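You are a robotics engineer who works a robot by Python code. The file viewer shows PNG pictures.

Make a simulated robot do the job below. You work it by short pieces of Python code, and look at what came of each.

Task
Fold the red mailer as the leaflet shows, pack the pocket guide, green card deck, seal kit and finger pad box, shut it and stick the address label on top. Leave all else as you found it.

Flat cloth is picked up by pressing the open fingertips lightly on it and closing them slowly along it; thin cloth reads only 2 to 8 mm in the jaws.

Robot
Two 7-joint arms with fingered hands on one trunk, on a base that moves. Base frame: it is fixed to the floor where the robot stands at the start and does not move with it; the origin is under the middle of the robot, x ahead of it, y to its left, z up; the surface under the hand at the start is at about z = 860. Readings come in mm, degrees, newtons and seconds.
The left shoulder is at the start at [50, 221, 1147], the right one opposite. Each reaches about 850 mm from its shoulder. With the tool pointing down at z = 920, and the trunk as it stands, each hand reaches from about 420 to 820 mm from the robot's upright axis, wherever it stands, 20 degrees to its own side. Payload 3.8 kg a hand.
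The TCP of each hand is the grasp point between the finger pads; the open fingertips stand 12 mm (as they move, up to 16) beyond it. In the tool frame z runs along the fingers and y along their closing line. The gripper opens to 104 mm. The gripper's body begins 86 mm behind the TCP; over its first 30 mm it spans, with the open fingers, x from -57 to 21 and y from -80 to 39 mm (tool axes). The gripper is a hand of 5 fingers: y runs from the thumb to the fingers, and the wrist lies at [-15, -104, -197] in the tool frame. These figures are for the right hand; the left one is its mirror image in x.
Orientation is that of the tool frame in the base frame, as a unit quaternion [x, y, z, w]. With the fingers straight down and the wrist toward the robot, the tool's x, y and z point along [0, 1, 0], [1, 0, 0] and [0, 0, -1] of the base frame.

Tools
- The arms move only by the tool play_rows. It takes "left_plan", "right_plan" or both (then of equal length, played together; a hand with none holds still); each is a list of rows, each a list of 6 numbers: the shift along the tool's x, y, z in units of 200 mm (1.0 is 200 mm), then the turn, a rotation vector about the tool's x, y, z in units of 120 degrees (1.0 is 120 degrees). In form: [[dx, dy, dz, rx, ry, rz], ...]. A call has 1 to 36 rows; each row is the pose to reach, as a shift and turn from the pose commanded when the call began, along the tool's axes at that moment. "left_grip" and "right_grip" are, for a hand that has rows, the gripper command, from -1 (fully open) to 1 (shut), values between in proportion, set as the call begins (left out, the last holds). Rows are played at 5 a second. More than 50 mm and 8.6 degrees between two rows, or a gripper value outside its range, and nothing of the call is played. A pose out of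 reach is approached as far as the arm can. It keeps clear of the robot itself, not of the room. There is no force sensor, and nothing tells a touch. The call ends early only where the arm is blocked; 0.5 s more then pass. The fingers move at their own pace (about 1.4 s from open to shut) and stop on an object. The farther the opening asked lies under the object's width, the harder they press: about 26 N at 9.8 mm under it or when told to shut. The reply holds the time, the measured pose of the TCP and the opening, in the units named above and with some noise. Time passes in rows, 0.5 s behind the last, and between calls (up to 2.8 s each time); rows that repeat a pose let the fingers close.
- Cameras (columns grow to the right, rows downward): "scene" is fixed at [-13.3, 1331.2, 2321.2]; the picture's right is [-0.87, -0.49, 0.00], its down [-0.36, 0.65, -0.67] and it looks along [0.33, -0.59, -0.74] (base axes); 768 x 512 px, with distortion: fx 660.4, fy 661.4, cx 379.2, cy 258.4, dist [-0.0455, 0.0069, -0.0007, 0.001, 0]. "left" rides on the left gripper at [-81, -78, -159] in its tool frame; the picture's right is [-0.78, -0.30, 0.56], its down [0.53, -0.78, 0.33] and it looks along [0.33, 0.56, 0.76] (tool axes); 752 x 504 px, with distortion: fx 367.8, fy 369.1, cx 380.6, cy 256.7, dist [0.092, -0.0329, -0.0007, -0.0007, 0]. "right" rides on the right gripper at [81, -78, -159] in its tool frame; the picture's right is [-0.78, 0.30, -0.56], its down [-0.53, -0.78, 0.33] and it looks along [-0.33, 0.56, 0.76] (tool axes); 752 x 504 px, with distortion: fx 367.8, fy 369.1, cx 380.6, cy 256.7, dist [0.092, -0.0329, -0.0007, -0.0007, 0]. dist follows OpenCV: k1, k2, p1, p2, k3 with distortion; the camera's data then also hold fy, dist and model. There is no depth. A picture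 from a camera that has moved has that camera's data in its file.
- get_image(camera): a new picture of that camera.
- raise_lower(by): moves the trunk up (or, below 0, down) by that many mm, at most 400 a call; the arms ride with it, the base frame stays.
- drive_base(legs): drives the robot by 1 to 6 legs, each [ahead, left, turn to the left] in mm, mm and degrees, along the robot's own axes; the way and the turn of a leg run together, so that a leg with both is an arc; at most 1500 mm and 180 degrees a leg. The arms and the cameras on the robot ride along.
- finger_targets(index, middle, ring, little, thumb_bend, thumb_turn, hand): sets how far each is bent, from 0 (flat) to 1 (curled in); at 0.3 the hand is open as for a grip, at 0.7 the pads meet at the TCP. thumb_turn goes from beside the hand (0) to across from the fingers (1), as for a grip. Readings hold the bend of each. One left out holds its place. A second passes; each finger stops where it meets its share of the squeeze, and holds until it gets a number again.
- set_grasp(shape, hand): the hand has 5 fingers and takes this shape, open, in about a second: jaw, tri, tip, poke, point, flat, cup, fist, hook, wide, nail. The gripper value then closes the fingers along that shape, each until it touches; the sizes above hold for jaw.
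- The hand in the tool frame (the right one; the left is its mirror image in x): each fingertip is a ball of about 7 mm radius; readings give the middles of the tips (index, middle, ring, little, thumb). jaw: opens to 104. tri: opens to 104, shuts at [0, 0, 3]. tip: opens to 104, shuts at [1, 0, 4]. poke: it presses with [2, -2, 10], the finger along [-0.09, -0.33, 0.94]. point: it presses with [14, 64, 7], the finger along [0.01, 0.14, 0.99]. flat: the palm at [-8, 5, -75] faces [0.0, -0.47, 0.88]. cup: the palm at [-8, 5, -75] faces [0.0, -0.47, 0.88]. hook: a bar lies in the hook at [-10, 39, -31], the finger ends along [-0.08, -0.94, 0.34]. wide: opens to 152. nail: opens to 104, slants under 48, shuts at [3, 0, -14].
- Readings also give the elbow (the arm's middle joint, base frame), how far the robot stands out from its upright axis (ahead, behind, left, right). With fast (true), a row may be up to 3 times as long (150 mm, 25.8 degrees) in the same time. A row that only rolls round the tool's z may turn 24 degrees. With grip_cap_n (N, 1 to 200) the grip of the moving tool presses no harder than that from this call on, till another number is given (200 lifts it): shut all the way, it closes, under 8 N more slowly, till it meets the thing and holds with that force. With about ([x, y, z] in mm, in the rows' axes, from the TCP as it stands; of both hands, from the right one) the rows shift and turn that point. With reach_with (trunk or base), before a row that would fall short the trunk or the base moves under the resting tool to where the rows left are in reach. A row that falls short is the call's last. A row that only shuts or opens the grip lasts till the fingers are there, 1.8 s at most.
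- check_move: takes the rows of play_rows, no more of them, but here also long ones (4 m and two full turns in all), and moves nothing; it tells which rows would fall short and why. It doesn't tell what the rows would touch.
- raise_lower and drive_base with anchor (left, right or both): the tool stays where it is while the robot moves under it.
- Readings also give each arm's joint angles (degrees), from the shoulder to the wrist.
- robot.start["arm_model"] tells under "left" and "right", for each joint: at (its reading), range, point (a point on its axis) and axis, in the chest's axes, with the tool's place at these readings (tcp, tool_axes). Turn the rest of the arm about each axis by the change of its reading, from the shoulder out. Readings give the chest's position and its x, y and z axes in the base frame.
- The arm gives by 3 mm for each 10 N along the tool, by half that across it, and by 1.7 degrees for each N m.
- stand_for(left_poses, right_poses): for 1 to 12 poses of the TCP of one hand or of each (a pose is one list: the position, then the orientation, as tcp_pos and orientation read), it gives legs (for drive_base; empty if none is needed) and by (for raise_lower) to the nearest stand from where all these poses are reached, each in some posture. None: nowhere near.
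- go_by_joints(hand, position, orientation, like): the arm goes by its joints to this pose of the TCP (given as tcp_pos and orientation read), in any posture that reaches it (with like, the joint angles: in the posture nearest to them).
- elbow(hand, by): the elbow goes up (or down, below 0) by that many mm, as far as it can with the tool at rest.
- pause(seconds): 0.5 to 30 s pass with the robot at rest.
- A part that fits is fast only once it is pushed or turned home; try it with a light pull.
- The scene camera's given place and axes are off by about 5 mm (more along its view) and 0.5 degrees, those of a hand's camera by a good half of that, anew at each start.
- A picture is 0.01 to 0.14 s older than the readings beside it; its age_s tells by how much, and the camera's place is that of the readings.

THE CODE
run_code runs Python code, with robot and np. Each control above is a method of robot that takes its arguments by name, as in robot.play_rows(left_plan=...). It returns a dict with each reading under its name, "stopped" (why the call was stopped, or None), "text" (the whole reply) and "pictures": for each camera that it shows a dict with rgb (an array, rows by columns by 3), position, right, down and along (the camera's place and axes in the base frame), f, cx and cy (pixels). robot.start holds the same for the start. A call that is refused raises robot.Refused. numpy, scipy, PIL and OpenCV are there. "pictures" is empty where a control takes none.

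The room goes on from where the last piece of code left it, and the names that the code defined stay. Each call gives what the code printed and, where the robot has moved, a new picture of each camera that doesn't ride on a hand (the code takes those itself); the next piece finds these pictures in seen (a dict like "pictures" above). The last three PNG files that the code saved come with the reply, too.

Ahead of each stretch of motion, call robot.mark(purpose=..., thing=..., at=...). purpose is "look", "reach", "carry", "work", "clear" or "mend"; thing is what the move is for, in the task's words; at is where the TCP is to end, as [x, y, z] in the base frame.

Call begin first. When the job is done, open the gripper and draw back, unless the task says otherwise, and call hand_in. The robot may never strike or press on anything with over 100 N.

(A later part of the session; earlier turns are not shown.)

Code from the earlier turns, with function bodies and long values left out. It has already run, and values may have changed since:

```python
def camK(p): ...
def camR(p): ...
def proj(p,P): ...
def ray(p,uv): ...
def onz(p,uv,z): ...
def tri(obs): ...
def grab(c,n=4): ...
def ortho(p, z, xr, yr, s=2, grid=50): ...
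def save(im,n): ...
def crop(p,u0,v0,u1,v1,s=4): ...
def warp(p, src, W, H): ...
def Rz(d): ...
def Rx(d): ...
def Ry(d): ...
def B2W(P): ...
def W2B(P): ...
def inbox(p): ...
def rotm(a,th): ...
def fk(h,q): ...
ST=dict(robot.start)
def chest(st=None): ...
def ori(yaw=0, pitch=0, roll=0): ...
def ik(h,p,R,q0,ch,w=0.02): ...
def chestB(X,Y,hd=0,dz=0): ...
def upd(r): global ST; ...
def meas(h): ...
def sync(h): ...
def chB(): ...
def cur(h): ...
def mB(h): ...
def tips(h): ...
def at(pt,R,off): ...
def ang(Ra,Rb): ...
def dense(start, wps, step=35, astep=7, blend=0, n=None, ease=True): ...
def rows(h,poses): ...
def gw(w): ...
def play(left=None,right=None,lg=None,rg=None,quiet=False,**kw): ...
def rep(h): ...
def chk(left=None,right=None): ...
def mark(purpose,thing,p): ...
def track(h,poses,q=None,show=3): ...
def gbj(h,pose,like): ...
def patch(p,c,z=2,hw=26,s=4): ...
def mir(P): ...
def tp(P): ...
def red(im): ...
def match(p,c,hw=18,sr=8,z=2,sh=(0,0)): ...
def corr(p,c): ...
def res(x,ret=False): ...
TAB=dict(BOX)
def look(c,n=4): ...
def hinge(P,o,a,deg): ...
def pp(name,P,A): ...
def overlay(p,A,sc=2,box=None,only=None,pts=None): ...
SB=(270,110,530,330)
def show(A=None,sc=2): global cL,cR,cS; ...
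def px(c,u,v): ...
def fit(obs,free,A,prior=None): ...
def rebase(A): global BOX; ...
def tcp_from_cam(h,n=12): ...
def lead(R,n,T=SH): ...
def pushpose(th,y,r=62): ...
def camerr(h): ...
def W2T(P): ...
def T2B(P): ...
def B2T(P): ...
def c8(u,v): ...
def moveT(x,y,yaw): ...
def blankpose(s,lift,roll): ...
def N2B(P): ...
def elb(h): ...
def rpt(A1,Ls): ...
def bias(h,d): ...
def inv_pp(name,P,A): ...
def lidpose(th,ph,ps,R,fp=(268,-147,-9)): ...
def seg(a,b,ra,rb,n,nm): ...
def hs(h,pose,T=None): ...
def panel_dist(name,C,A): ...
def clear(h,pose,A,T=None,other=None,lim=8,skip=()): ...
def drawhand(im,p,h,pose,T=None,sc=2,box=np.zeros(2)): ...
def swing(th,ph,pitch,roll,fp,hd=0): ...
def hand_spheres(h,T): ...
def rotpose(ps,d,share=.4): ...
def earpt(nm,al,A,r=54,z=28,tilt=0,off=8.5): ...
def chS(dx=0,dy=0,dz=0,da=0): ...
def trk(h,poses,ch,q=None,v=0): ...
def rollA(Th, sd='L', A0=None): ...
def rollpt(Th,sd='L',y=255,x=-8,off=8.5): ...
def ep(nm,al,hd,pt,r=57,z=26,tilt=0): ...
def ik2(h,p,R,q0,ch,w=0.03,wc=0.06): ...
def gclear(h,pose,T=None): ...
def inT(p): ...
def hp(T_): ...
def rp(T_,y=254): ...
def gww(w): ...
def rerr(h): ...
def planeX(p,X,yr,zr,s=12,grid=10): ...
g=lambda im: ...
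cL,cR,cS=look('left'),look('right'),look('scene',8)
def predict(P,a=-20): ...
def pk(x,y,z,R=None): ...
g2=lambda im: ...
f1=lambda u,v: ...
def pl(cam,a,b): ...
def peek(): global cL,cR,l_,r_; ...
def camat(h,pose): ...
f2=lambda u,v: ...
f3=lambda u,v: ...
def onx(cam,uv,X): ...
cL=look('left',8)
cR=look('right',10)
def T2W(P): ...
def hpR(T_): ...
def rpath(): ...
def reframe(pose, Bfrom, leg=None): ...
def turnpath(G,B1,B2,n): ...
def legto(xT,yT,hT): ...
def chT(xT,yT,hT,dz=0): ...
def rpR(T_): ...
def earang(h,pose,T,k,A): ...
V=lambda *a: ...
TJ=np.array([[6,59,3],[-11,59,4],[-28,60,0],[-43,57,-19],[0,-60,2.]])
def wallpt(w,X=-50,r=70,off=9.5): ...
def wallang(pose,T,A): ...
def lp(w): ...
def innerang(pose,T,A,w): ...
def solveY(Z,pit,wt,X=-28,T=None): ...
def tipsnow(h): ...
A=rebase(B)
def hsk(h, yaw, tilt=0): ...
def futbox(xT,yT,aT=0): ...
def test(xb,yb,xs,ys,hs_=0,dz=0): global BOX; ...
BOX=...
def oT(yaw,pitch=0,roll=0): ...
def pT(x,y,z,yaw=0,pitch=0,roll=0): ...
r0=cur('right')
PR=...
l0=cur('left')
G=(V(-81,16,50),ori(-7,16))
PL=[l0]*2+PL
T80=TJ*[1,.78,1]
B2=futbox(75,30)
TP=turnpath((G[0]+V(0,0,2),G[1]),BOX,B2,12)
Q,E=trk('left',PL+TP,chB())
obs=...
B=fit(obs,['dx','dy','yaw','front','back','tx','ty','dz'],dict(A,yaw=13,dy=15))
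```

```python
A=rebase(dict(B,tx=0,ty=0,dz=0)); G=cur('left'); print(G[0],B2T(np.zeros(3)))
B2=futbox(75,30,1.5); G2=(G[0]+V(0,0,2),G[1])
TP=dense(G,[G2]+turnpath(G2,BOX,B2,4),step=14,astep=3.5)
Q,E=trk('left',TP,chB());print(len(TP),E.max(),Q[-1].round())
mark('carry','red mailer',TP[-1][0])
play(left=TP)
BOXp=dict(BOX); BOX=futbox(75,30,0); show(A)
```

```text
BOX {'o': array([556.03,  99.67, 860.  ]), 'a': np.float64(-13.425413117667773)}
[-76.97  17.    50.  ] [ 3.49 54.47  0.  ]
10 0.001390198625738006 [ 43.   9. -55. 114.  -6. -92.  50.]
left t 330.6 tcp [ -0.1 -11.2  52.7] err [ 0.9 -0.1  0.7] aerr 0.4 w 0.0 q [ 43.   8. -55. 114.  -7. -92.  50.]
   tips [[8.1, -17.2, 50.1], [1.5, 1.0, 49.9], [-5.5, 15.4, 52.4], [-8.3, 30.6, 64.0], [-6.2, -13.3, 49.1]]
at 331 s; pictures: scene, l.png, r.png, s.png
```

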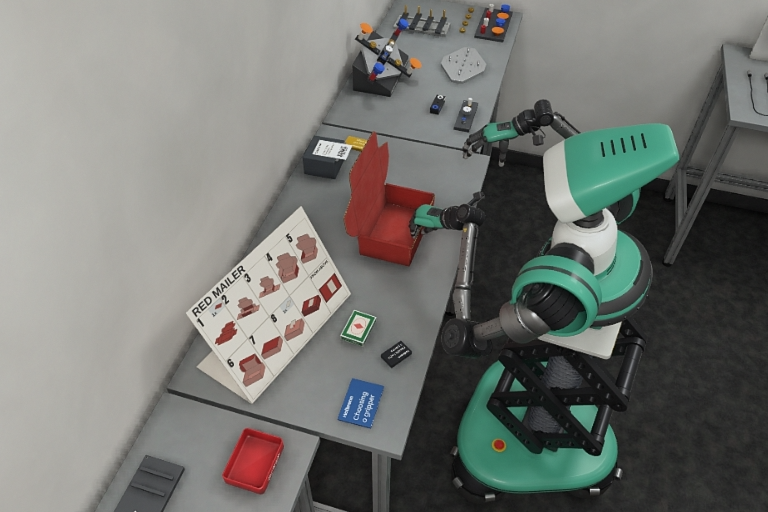

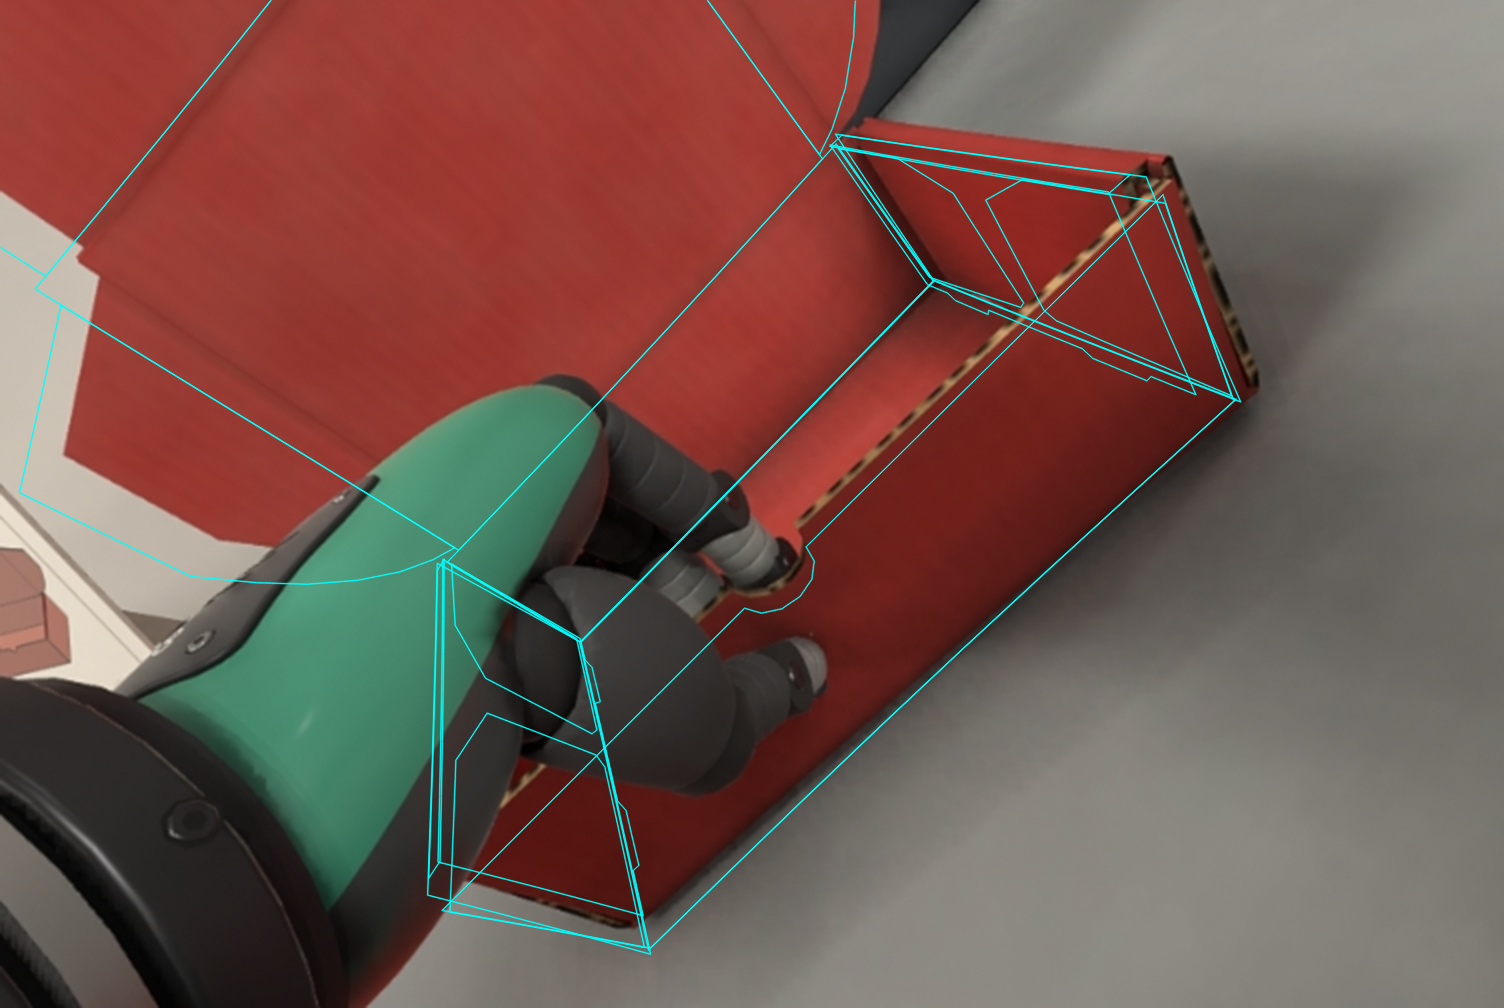

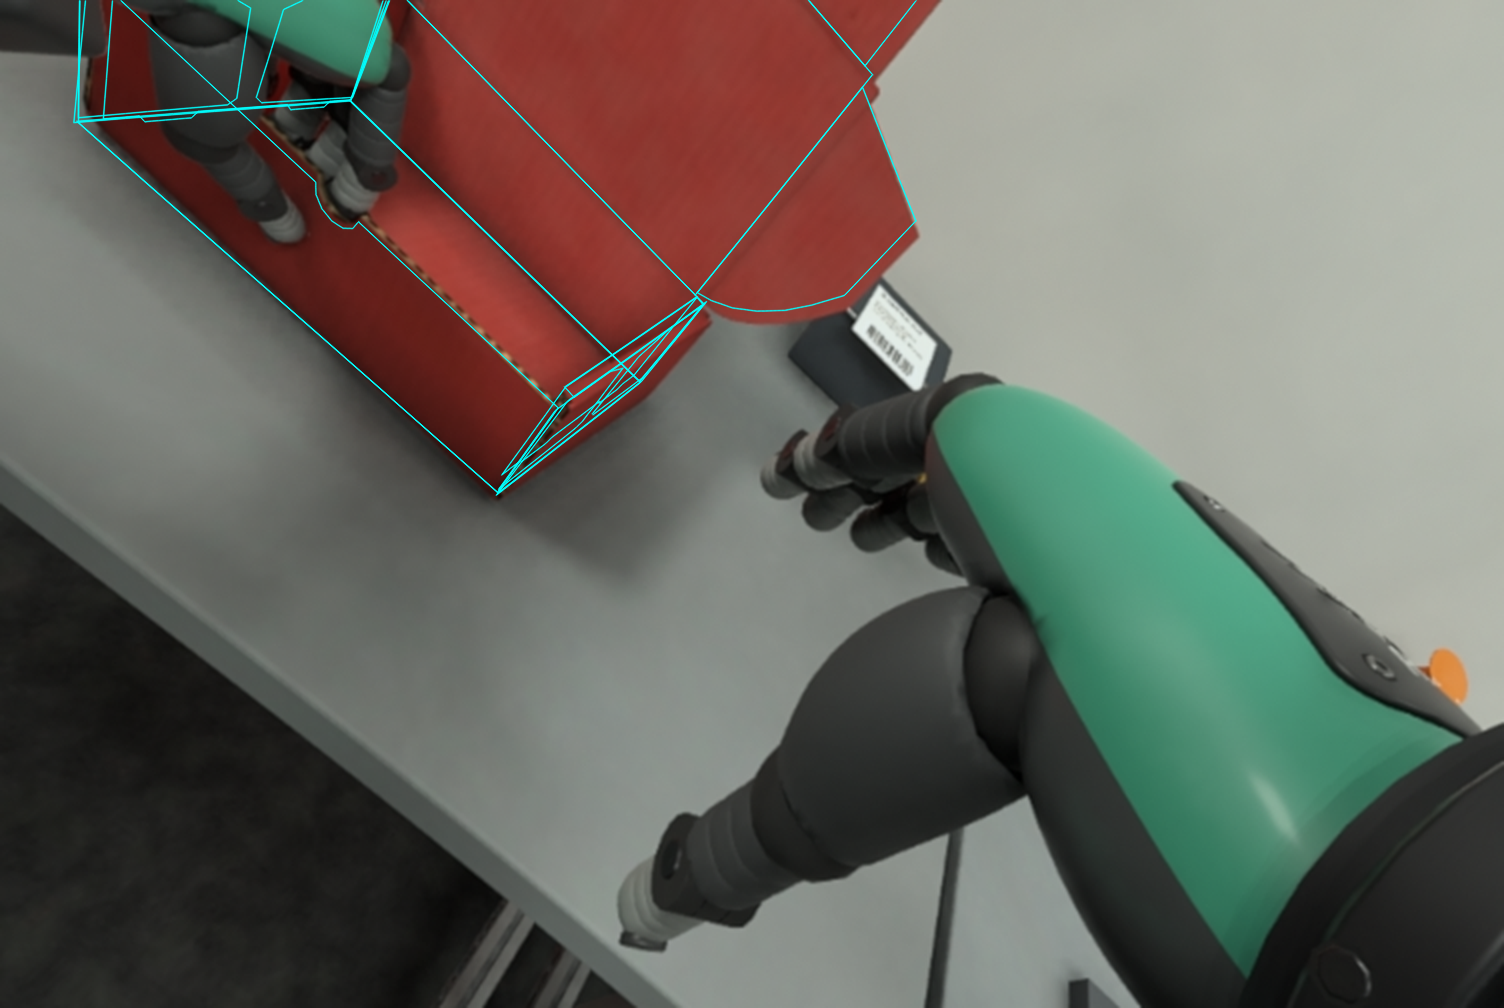

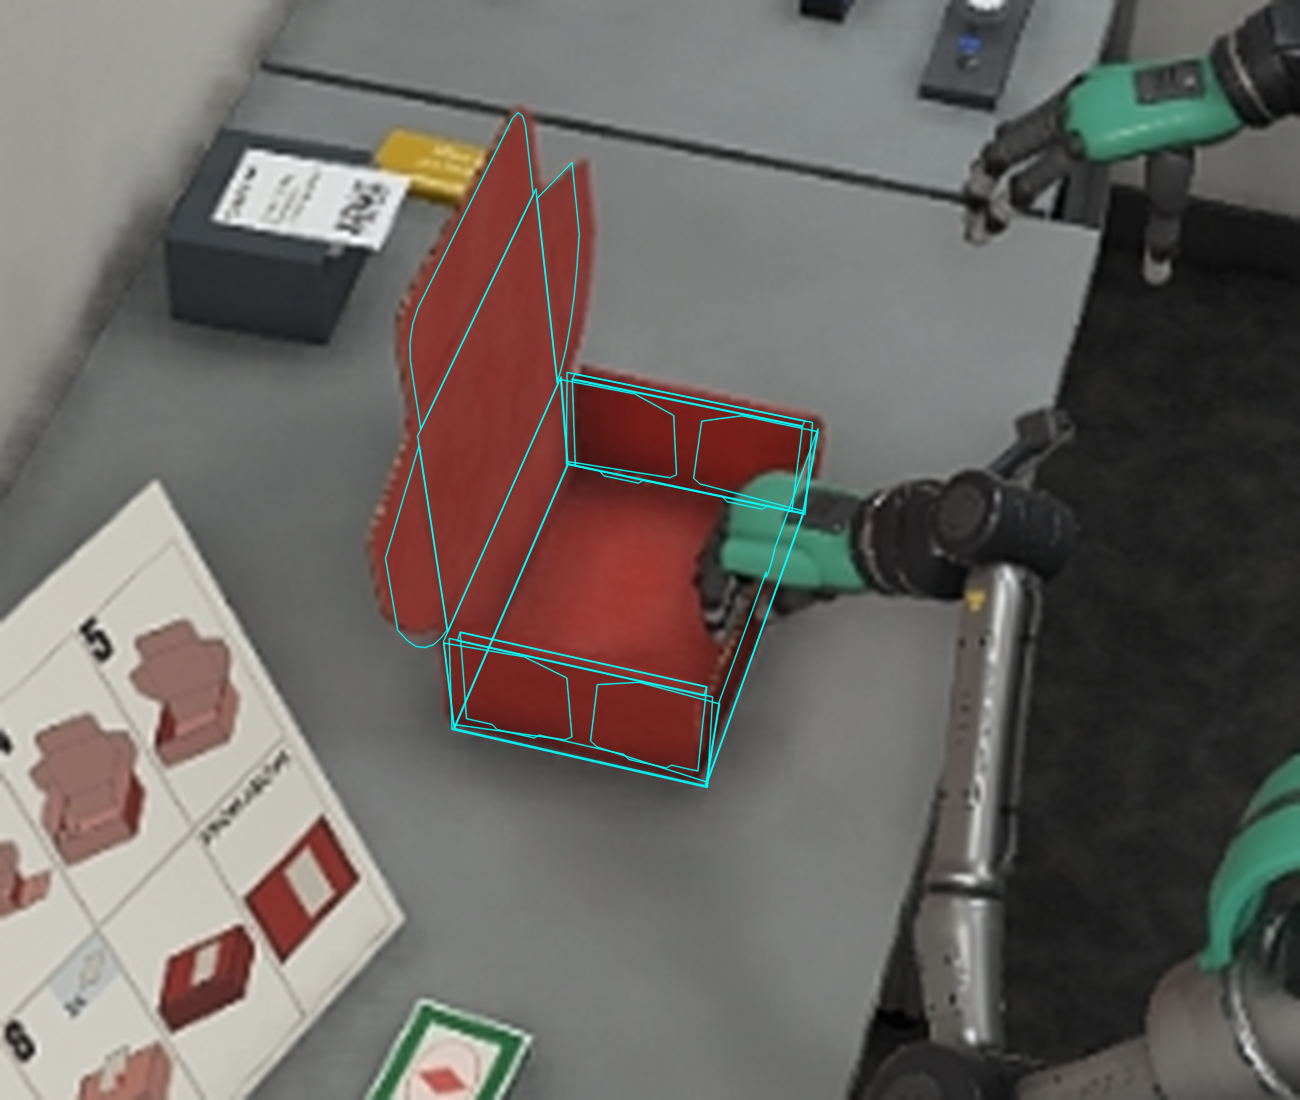

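```python
leg=legto(-420,0,0); print(leg)
l0=cur('left')
play(left=[(l0[0]-V(0,0,1.5),l0[1])],lg=-1,quiet=True) if False else None
PL=[(l0[0]-V(0,0,1.5),l0[1])]*2+dense(l0,[(l0[0]+V(-3,0,60),l0[1]),pT(-25,140,150,-12,14),pT(-45,400,150,-10,10),pT(-45,560,140,-10,8)],step=42,blend=0.7)
for q in PL[2:8]: print(q[0].round(),clear('left',q,A,TJ*[-1,1,1],None,4))
Q,E=trk('left',PL,chB());print(len(PL),E.max(),Q[-1].round(),Q.min(0).round(),Q.max(0).round())
x,y,hd=ST['robot x, y, heading']; bT=W2T(V(x,y,860))
for h,p in(('L',PL[-1][0]),('R',cur('right')[0])): print(h,(V(-420,0,0)+Rz(TAB['a']-hd)@(B2T(p)-bT)).round())
```

```text
(np.float64(75.5334801812446), np.float64(-188.6354519879717), 10.4)
[-78.  15.  73.] {}
[-82.  24. 109.] {}
[-89.  56. 128.] {}
[-96.  94. 143.] {}
[-102.  134.  150.] {}
[-105.  175.  150.] {}
17 31.08171869818947 [  13.   25.   51.  135.   49. -112.  -12.] [  13.    6.  -55.  114.   -7. -113.  -12.] [ 49.  36.  51. 142.  49. -92.  49.]
L [-60. 438. 140.]
R [  -8. -315.  170.]
at 331 s; pictures: none, as the robot has not moved
```

```python
PL=[(l0[0]-V(0,0,1.5),l0[1])]*2+dense(l0,[(l0[0]+V(-2,0,55),l0[1]),pT(5,130,128,-12,12),pT(28,330,110,-10,8),pT(15,520,95,-10,6)],step=42,blend=0.7)
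for q in PL[2:9]: print(q[0].round(),clear('left',q,A,TJ*[-1,1,1],None,4))
Q,E=trk('left',PL,chB());print(len(PL),E.max(),Q.min(0).round(),Q.max(0).round())
if E.max()<2:
    mark('clear','red mailer',PL[-1][0])
    play(left=PL,lg=-1)
    cL1=look('left'); 
    mark('reach','pocket guide',T2B(V(-1,614,8)))
    r=upd(robot.drive_base(legs=[list(map(float,leg))])); sync('left');sync('right')
    x,y,hd=ST['robot x, y, heading']; print(W2T(V(x,y,860)),hd-TAB['a'],ST['stands out']); rep('left');rep('right')
    show(A)
```

```text
[-78.  15.  73.] {}
[-78.  27. 105.] {}
[-74.  61. 118.] {}
[-70. 101. 125.] {}
[-65. 142. 124.] {}
[-60. 183. 121.] {}
[-56. 224. 117.] {}
16 0.0033655350130121055 [   5.    7.  -55.  114.   -7. -107.   -1.] [ 47.  35.  35. 136.  47. -92.  49.]
left t 334.3 tcp [-58.6 490.1  96. ] err [1.4 0.1 1. ] aerr 0.4 w 96.4 q [ -5.  46.  36. 129.  54. -84.   8.]
   tips [[-2.7, 473.5, 99.6], [1.2, 490.4, 98.5], [5.6, 507.3, 103.0], [1.9, 523.0, 120.9], [-116.3, 500.1, 88.1]]
[-416.29    1.38    0.  ] 0.40000000000000036 [499.0, 379.0, 515.0, 540.0]
left t 336.2 tcp [-67.7 382.7  95.6] err [0. 0. 0.] aerr 0.0 w 96.4 q [ -5.  46.  36. 129.  54. -84.   8.]
   tips [[-9.8, 376.4, 99.1], [-8.9, 393.7, 97.9], [-7.6, 411.1, 102.5], [-14.0, 425.9, 120.4], [-126.3, 382.3, 87.8]]
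right t 336.2 tcp [ -87.2 -339.3  173.7] err [0. 0. 0.] aerr 0.0 w 102.2 q [ -8.  54.  43. 137.  80. -77.  -1.]
   tips [[-40.4, -309.5, 186.1], [-31.9, -324.6, 184.7], [-25.4, -340.2, 188.9], [-26.2, -356.5, 204.8], [-136.8, -363.3, 156.4]]
at 337 s; pictures: scene, l.png, r.png, s.png
```

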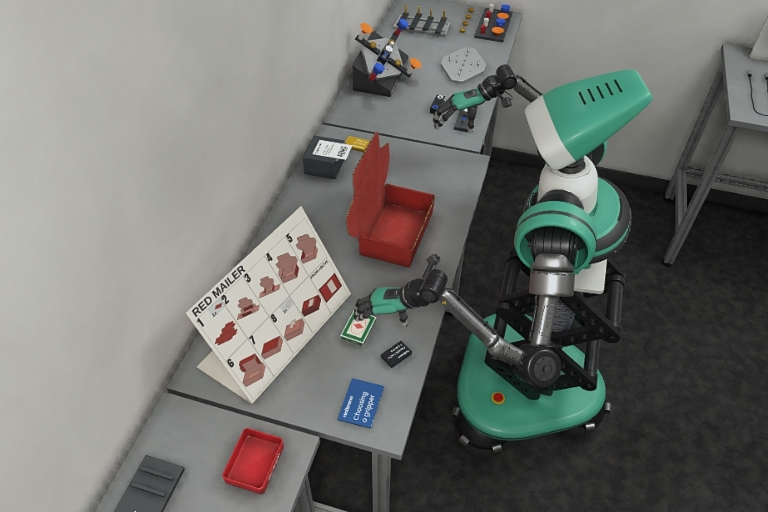

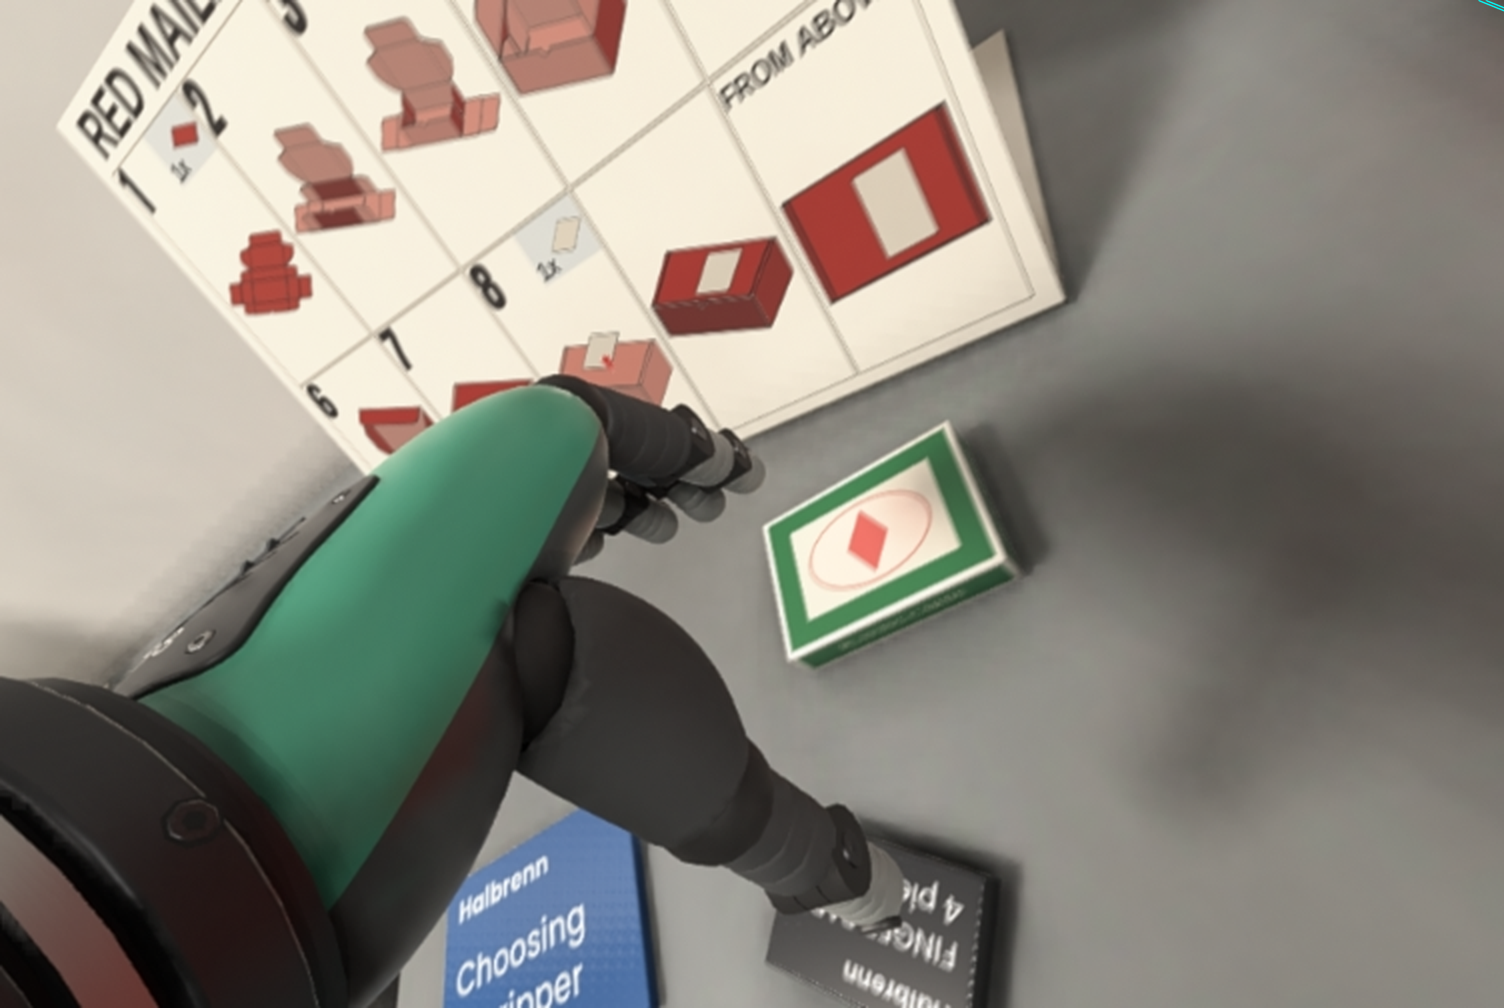

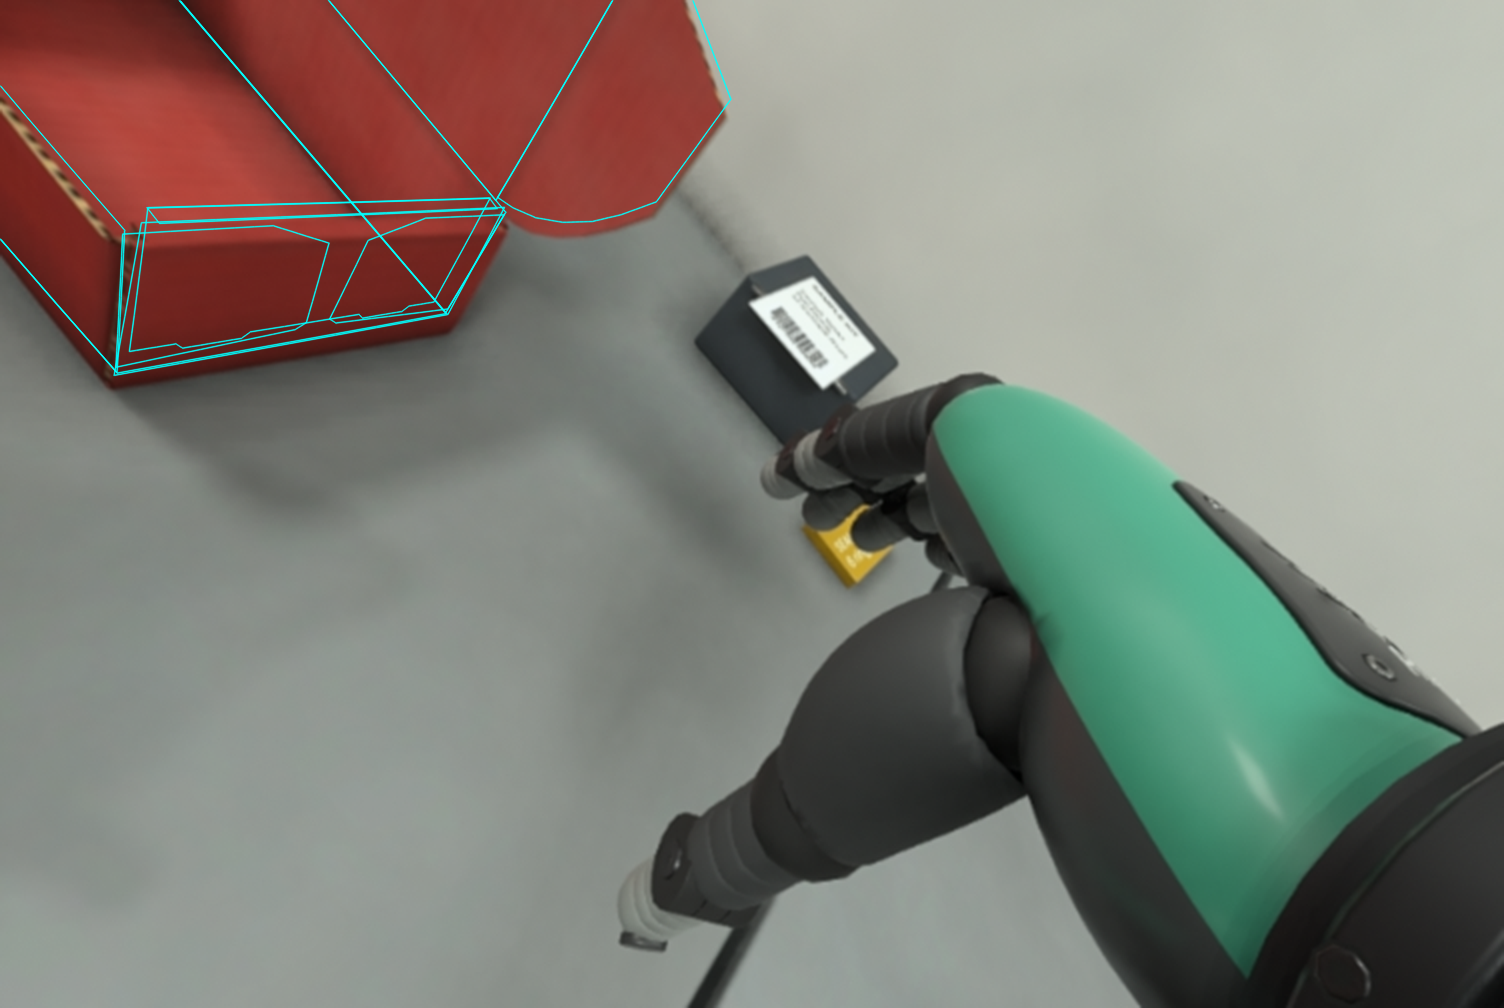

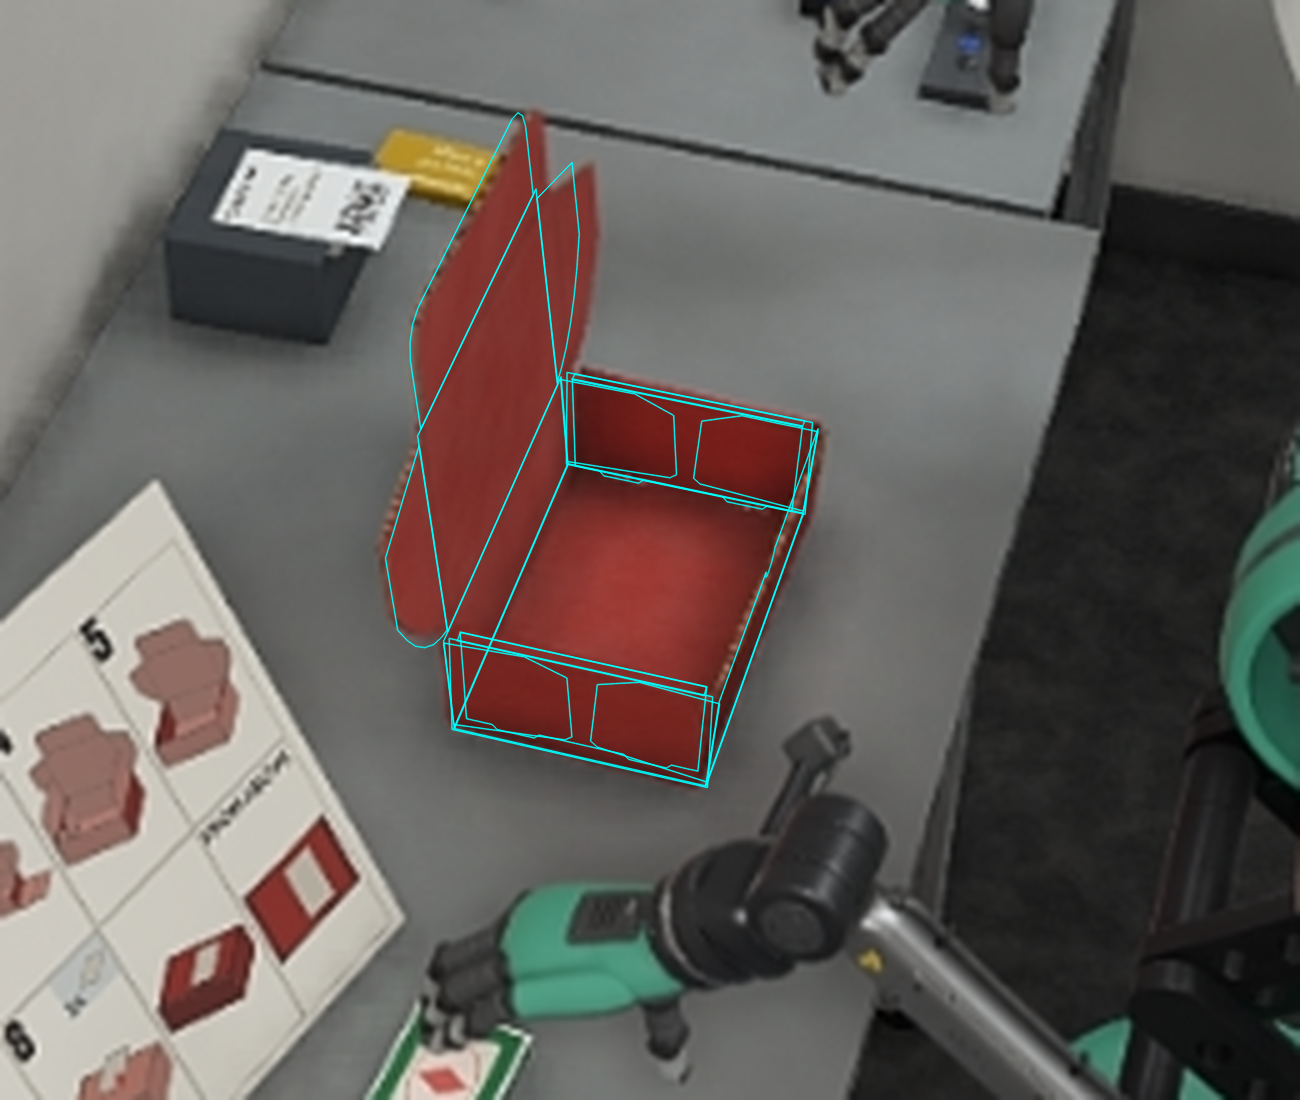

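```python
cL2=cL; cR2=cR
print(ST['left_fingertips'],ST['left_bend'])
save(crop(cL1,0,0,752,504,2),'l'); save(np.hstack([ortho(inT(c),5,(-100,130),(330,700),2,25) for c in(cL1,cL2)]),'r')
```

```text
[[-6.6, 57.9, 2.8], [10.7, 58.7, 4.0], [28.1, 60.6, -0.4], [42.9, 56.3, -18.9], [-0.1, -59.1, 1.4]] [0.31, 0.3, 0.3, 0.32, 0.34, 0.97]
at 337 s; pictures: l.png, r.png
```

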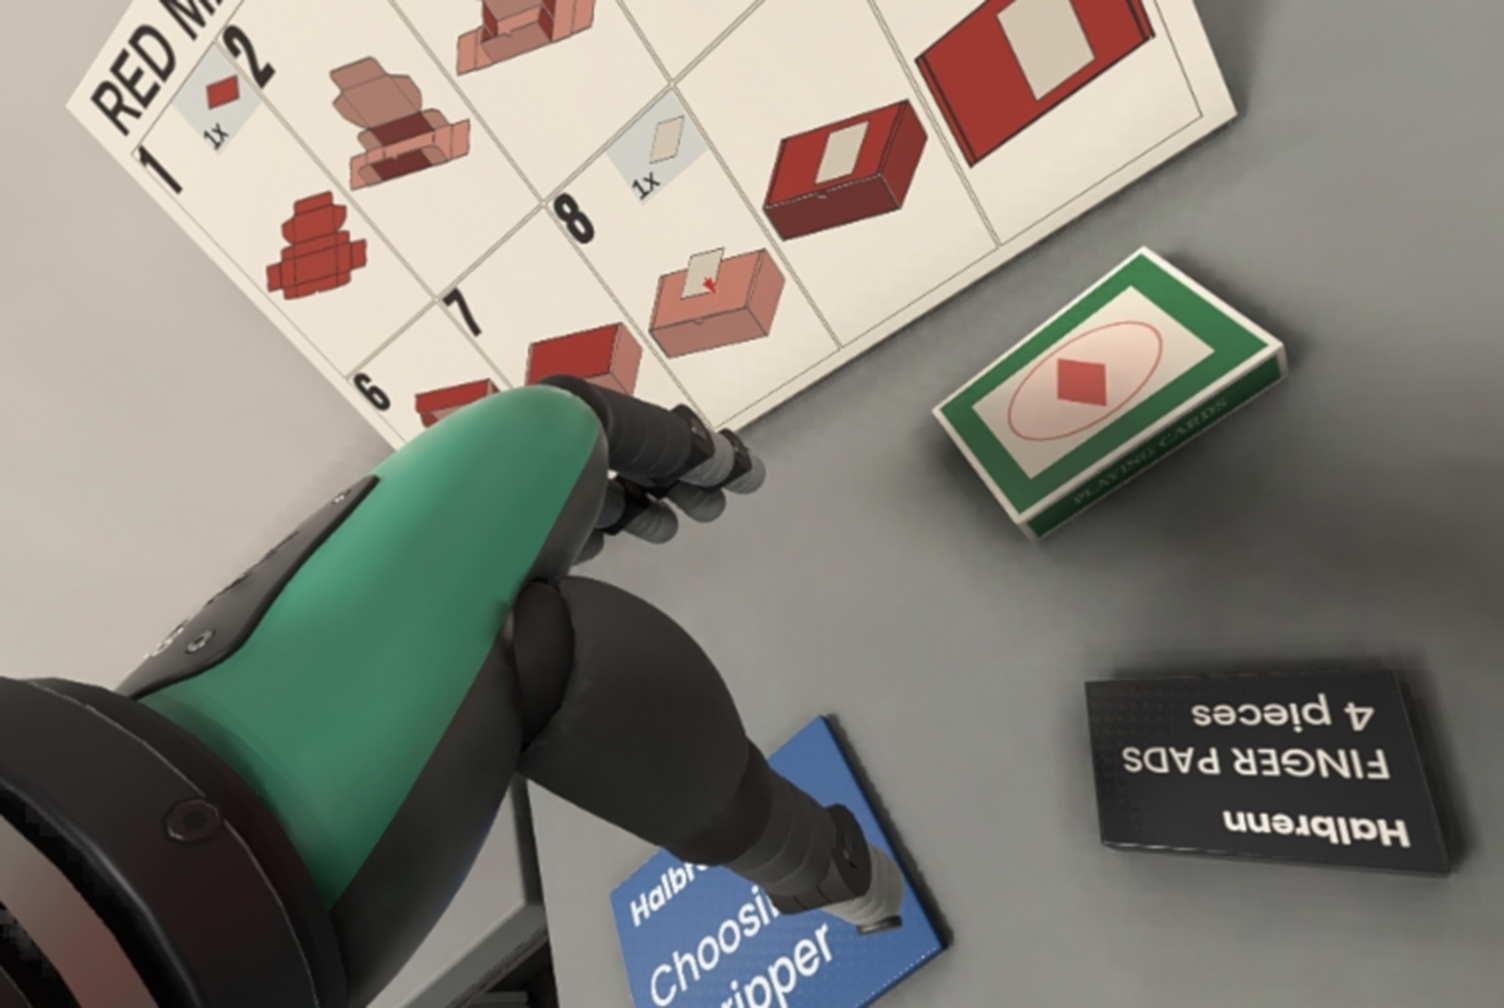

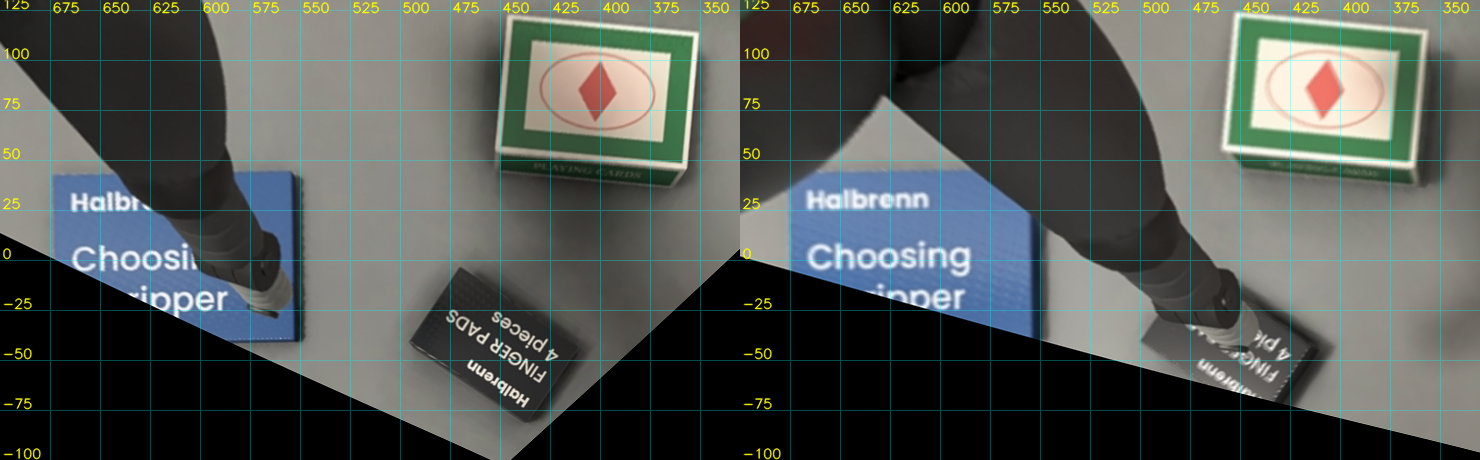

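```python
save(np.hstack([crop(cL1,395,345,495,495,7),crop(cL2,280,354,380,504,7)]),'l')
q1,q2=inT(cL1),inT(cL2); P2=lambda u,v: np.array([(u+.5)/2-.5,(v+.5)/2-.5])
for nm,a,b in (('deck bl',(932,411),(763,527)),('deck br',(1143,247),(946,422)),('deck fr',(1284,345),(1012,558)),('deck fl',(1021,523),(788,658)),('pad l',(1102,845),(767,958)),('pad b/r',(1392,672),(985,878)),('guide bl',(612,893),(447,897))):
    X,e=tri([(q1,P2(*a)),(q2,P2(*b))]); print(nm,X.round(1),np.round(e,1))
print(q1['position'],q2['position'])
```

```text
deck bl [113.2 446.8  15.9] [0.6 0.6]
deck br [104.9 355.8  15.7] [0.7 0.6]
deck fr [ 41.1 360.   12.2] [0.1 0.1]
deck fl [ 46.8 451.4  18.6] [1.6 1.4]
pad l [-41.6 494.8  10.7] [1.6 1.3]
pad b/r [-44.5 412.7  11.2] [1.  0.8]
guide bl [ 36.1 663.6  14.4] [0.8 0.7]
[-92.02 455.26 247.96] [-89.22 329.7  248.51]
at 337 s; pictures: l.png
```

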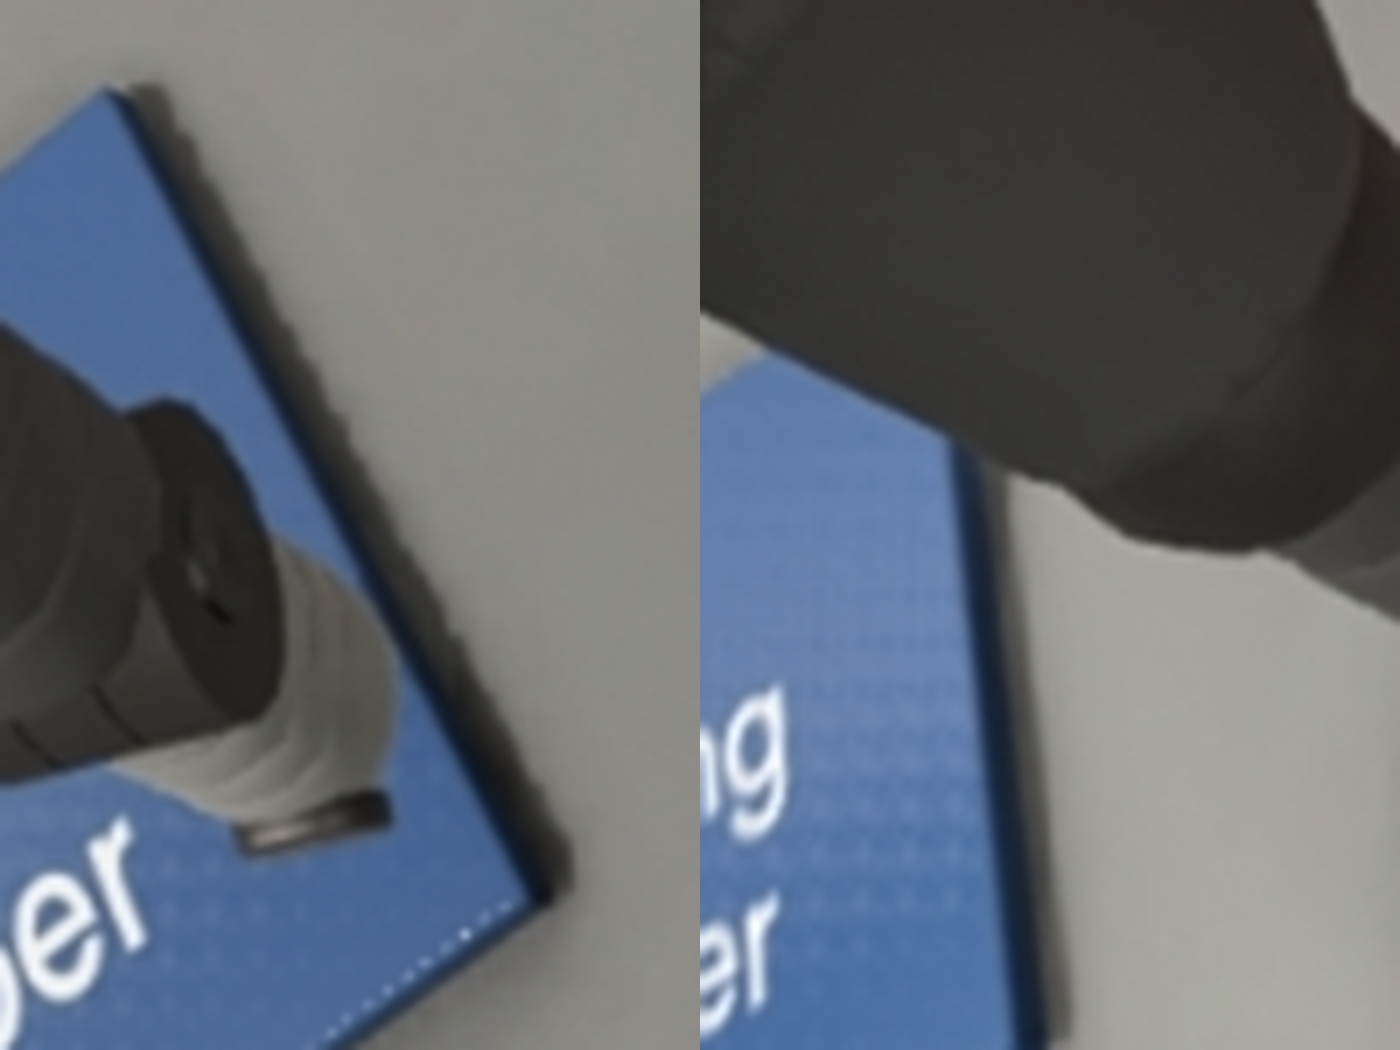

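```python
GG=pT(1.5,613,9.8,0.7,0.8)
PL=dense(cur('left'),[pT(3,570,62,-1,2),pT(1.5,613,35,0.7,0.8),GG],step=36,astep=6,blend=0.6)
PL=PL[:-1]+[((PL[-2][0]+GG[0]*2)/3,GG[1]),GG]
print([B2T(q[0]).round().tolist() for q in PL])
Q,E=trk('left',PL,chB());print(len(PL),E.max(),Q[-1].round())
mark('reach','pocket guide',GG[0])
play(left=PL); print(B2T(tips('left')).round(1))
cL=look('left'); save(crop(cL,200,100,600,504,3),'l'); save(ortho(inT(cL),4.3,(-90,90),(520,700),5,10),'r')
```

```text
[[7.0, 429.0, 92.0], [6.0, 462.0, 85.0], [5.0, 495.0, 78.0], [4.0, 528.0, 71.0], [3.0, 561.0, 63.0], [2.0, 591.0, 49.0], [2.0, 612.0, 26.0], [2.0, 613.0, 15.0], [2.0, 613.0, 10.0]]
9 0.001927735289310315 [ -2.  51.  40.  88.  64. -75. -26.]
left t 338.9 tcp [-74.  580.3  10.2] err [-0.5 -2.7  0.4] aerr 0.2 w 96.4 q [ -2.  51.  40.  88.  64. -76. -26.]
   tips [[-16.0, 574.4, 8.4], [-15.4, 591.7, 7.2], [-13.8, 609.1, 11.7], [-18.5, 623.8, 30.1], [-133.1, 579.5, 7.8]]
[[ 59.  604.4   8.4]
 [ 59.6 621.7   7.2]
 [ 61.2 639.1  11.7]
 [ 56.5 653.8  30.1]
 [-58.1 609.5   7.8]]
at 339 s; pictures: scene, l.png, r.png
```

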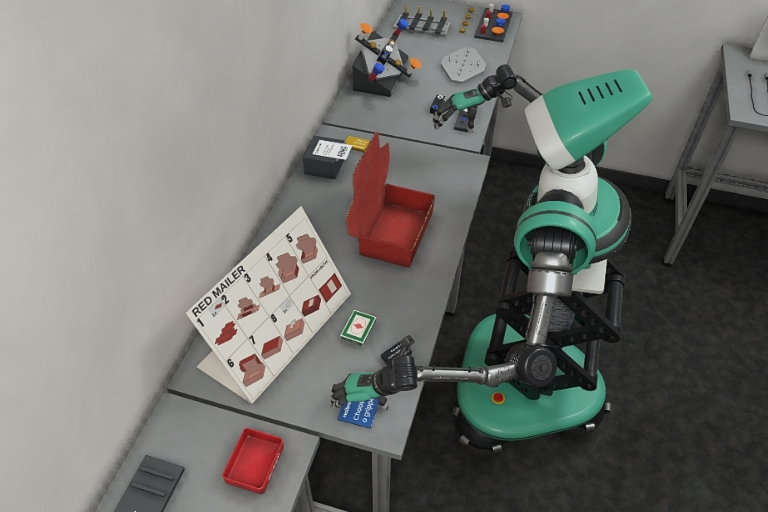

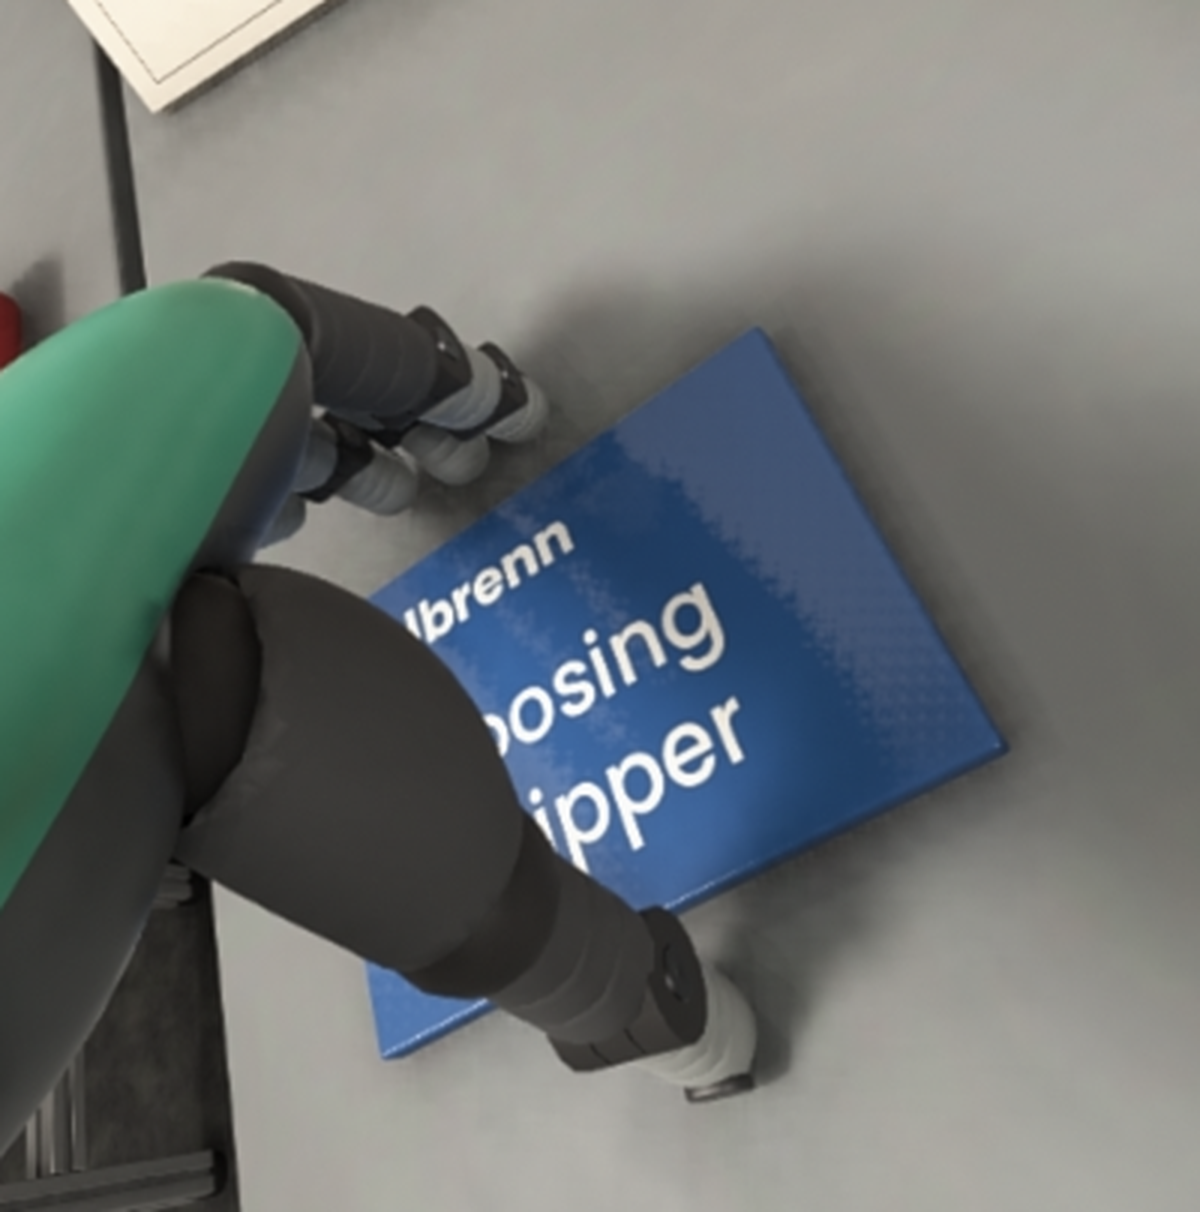

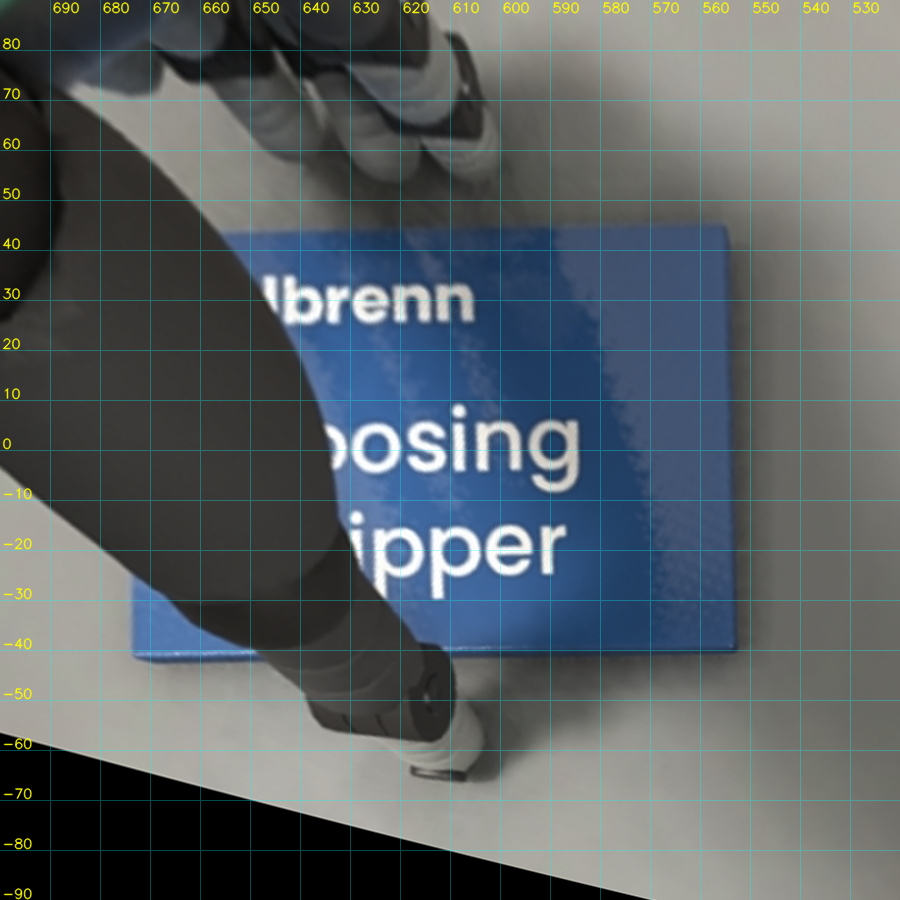

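```python
GG=pT(1.5,613,8.3,0.7,0.8)
play(left=[GG]*3,lg=1,grip_cap_n=14); print(B2T(tips('left')).round(1),ST['left_bend'])
cL=look('left'); save(crop(cL,200,100,600,504,3),'l')
```

```text
left t 342.1 tcp [-73.8 580.1  10.3] err [-0.3 -2.9  2. ] aerr 0.2 w 78.5 q [ -2.  51.  40.  88.  64. -75. -26.]
   tips [[-25.2, 575.5, 7.4], [-25.2, 592.0, 7.2], [-25.4, 607.6, 11.2], [-23.4, 623.4, 26.6], [-122.6, 579.5, 7.3]]
[[ 49.8 605.5   7.4]
 [ 49.8 622.    7.2]
 [ 49.6 637.6  11.2]
 [ 51.6 653.4  26.6]
 [-47.6 609.5   7.3]] [0.39, 0.38, 0.39, 0.37, 0.41, 0.98]
at 342 s; pictures: scene, l.png
```

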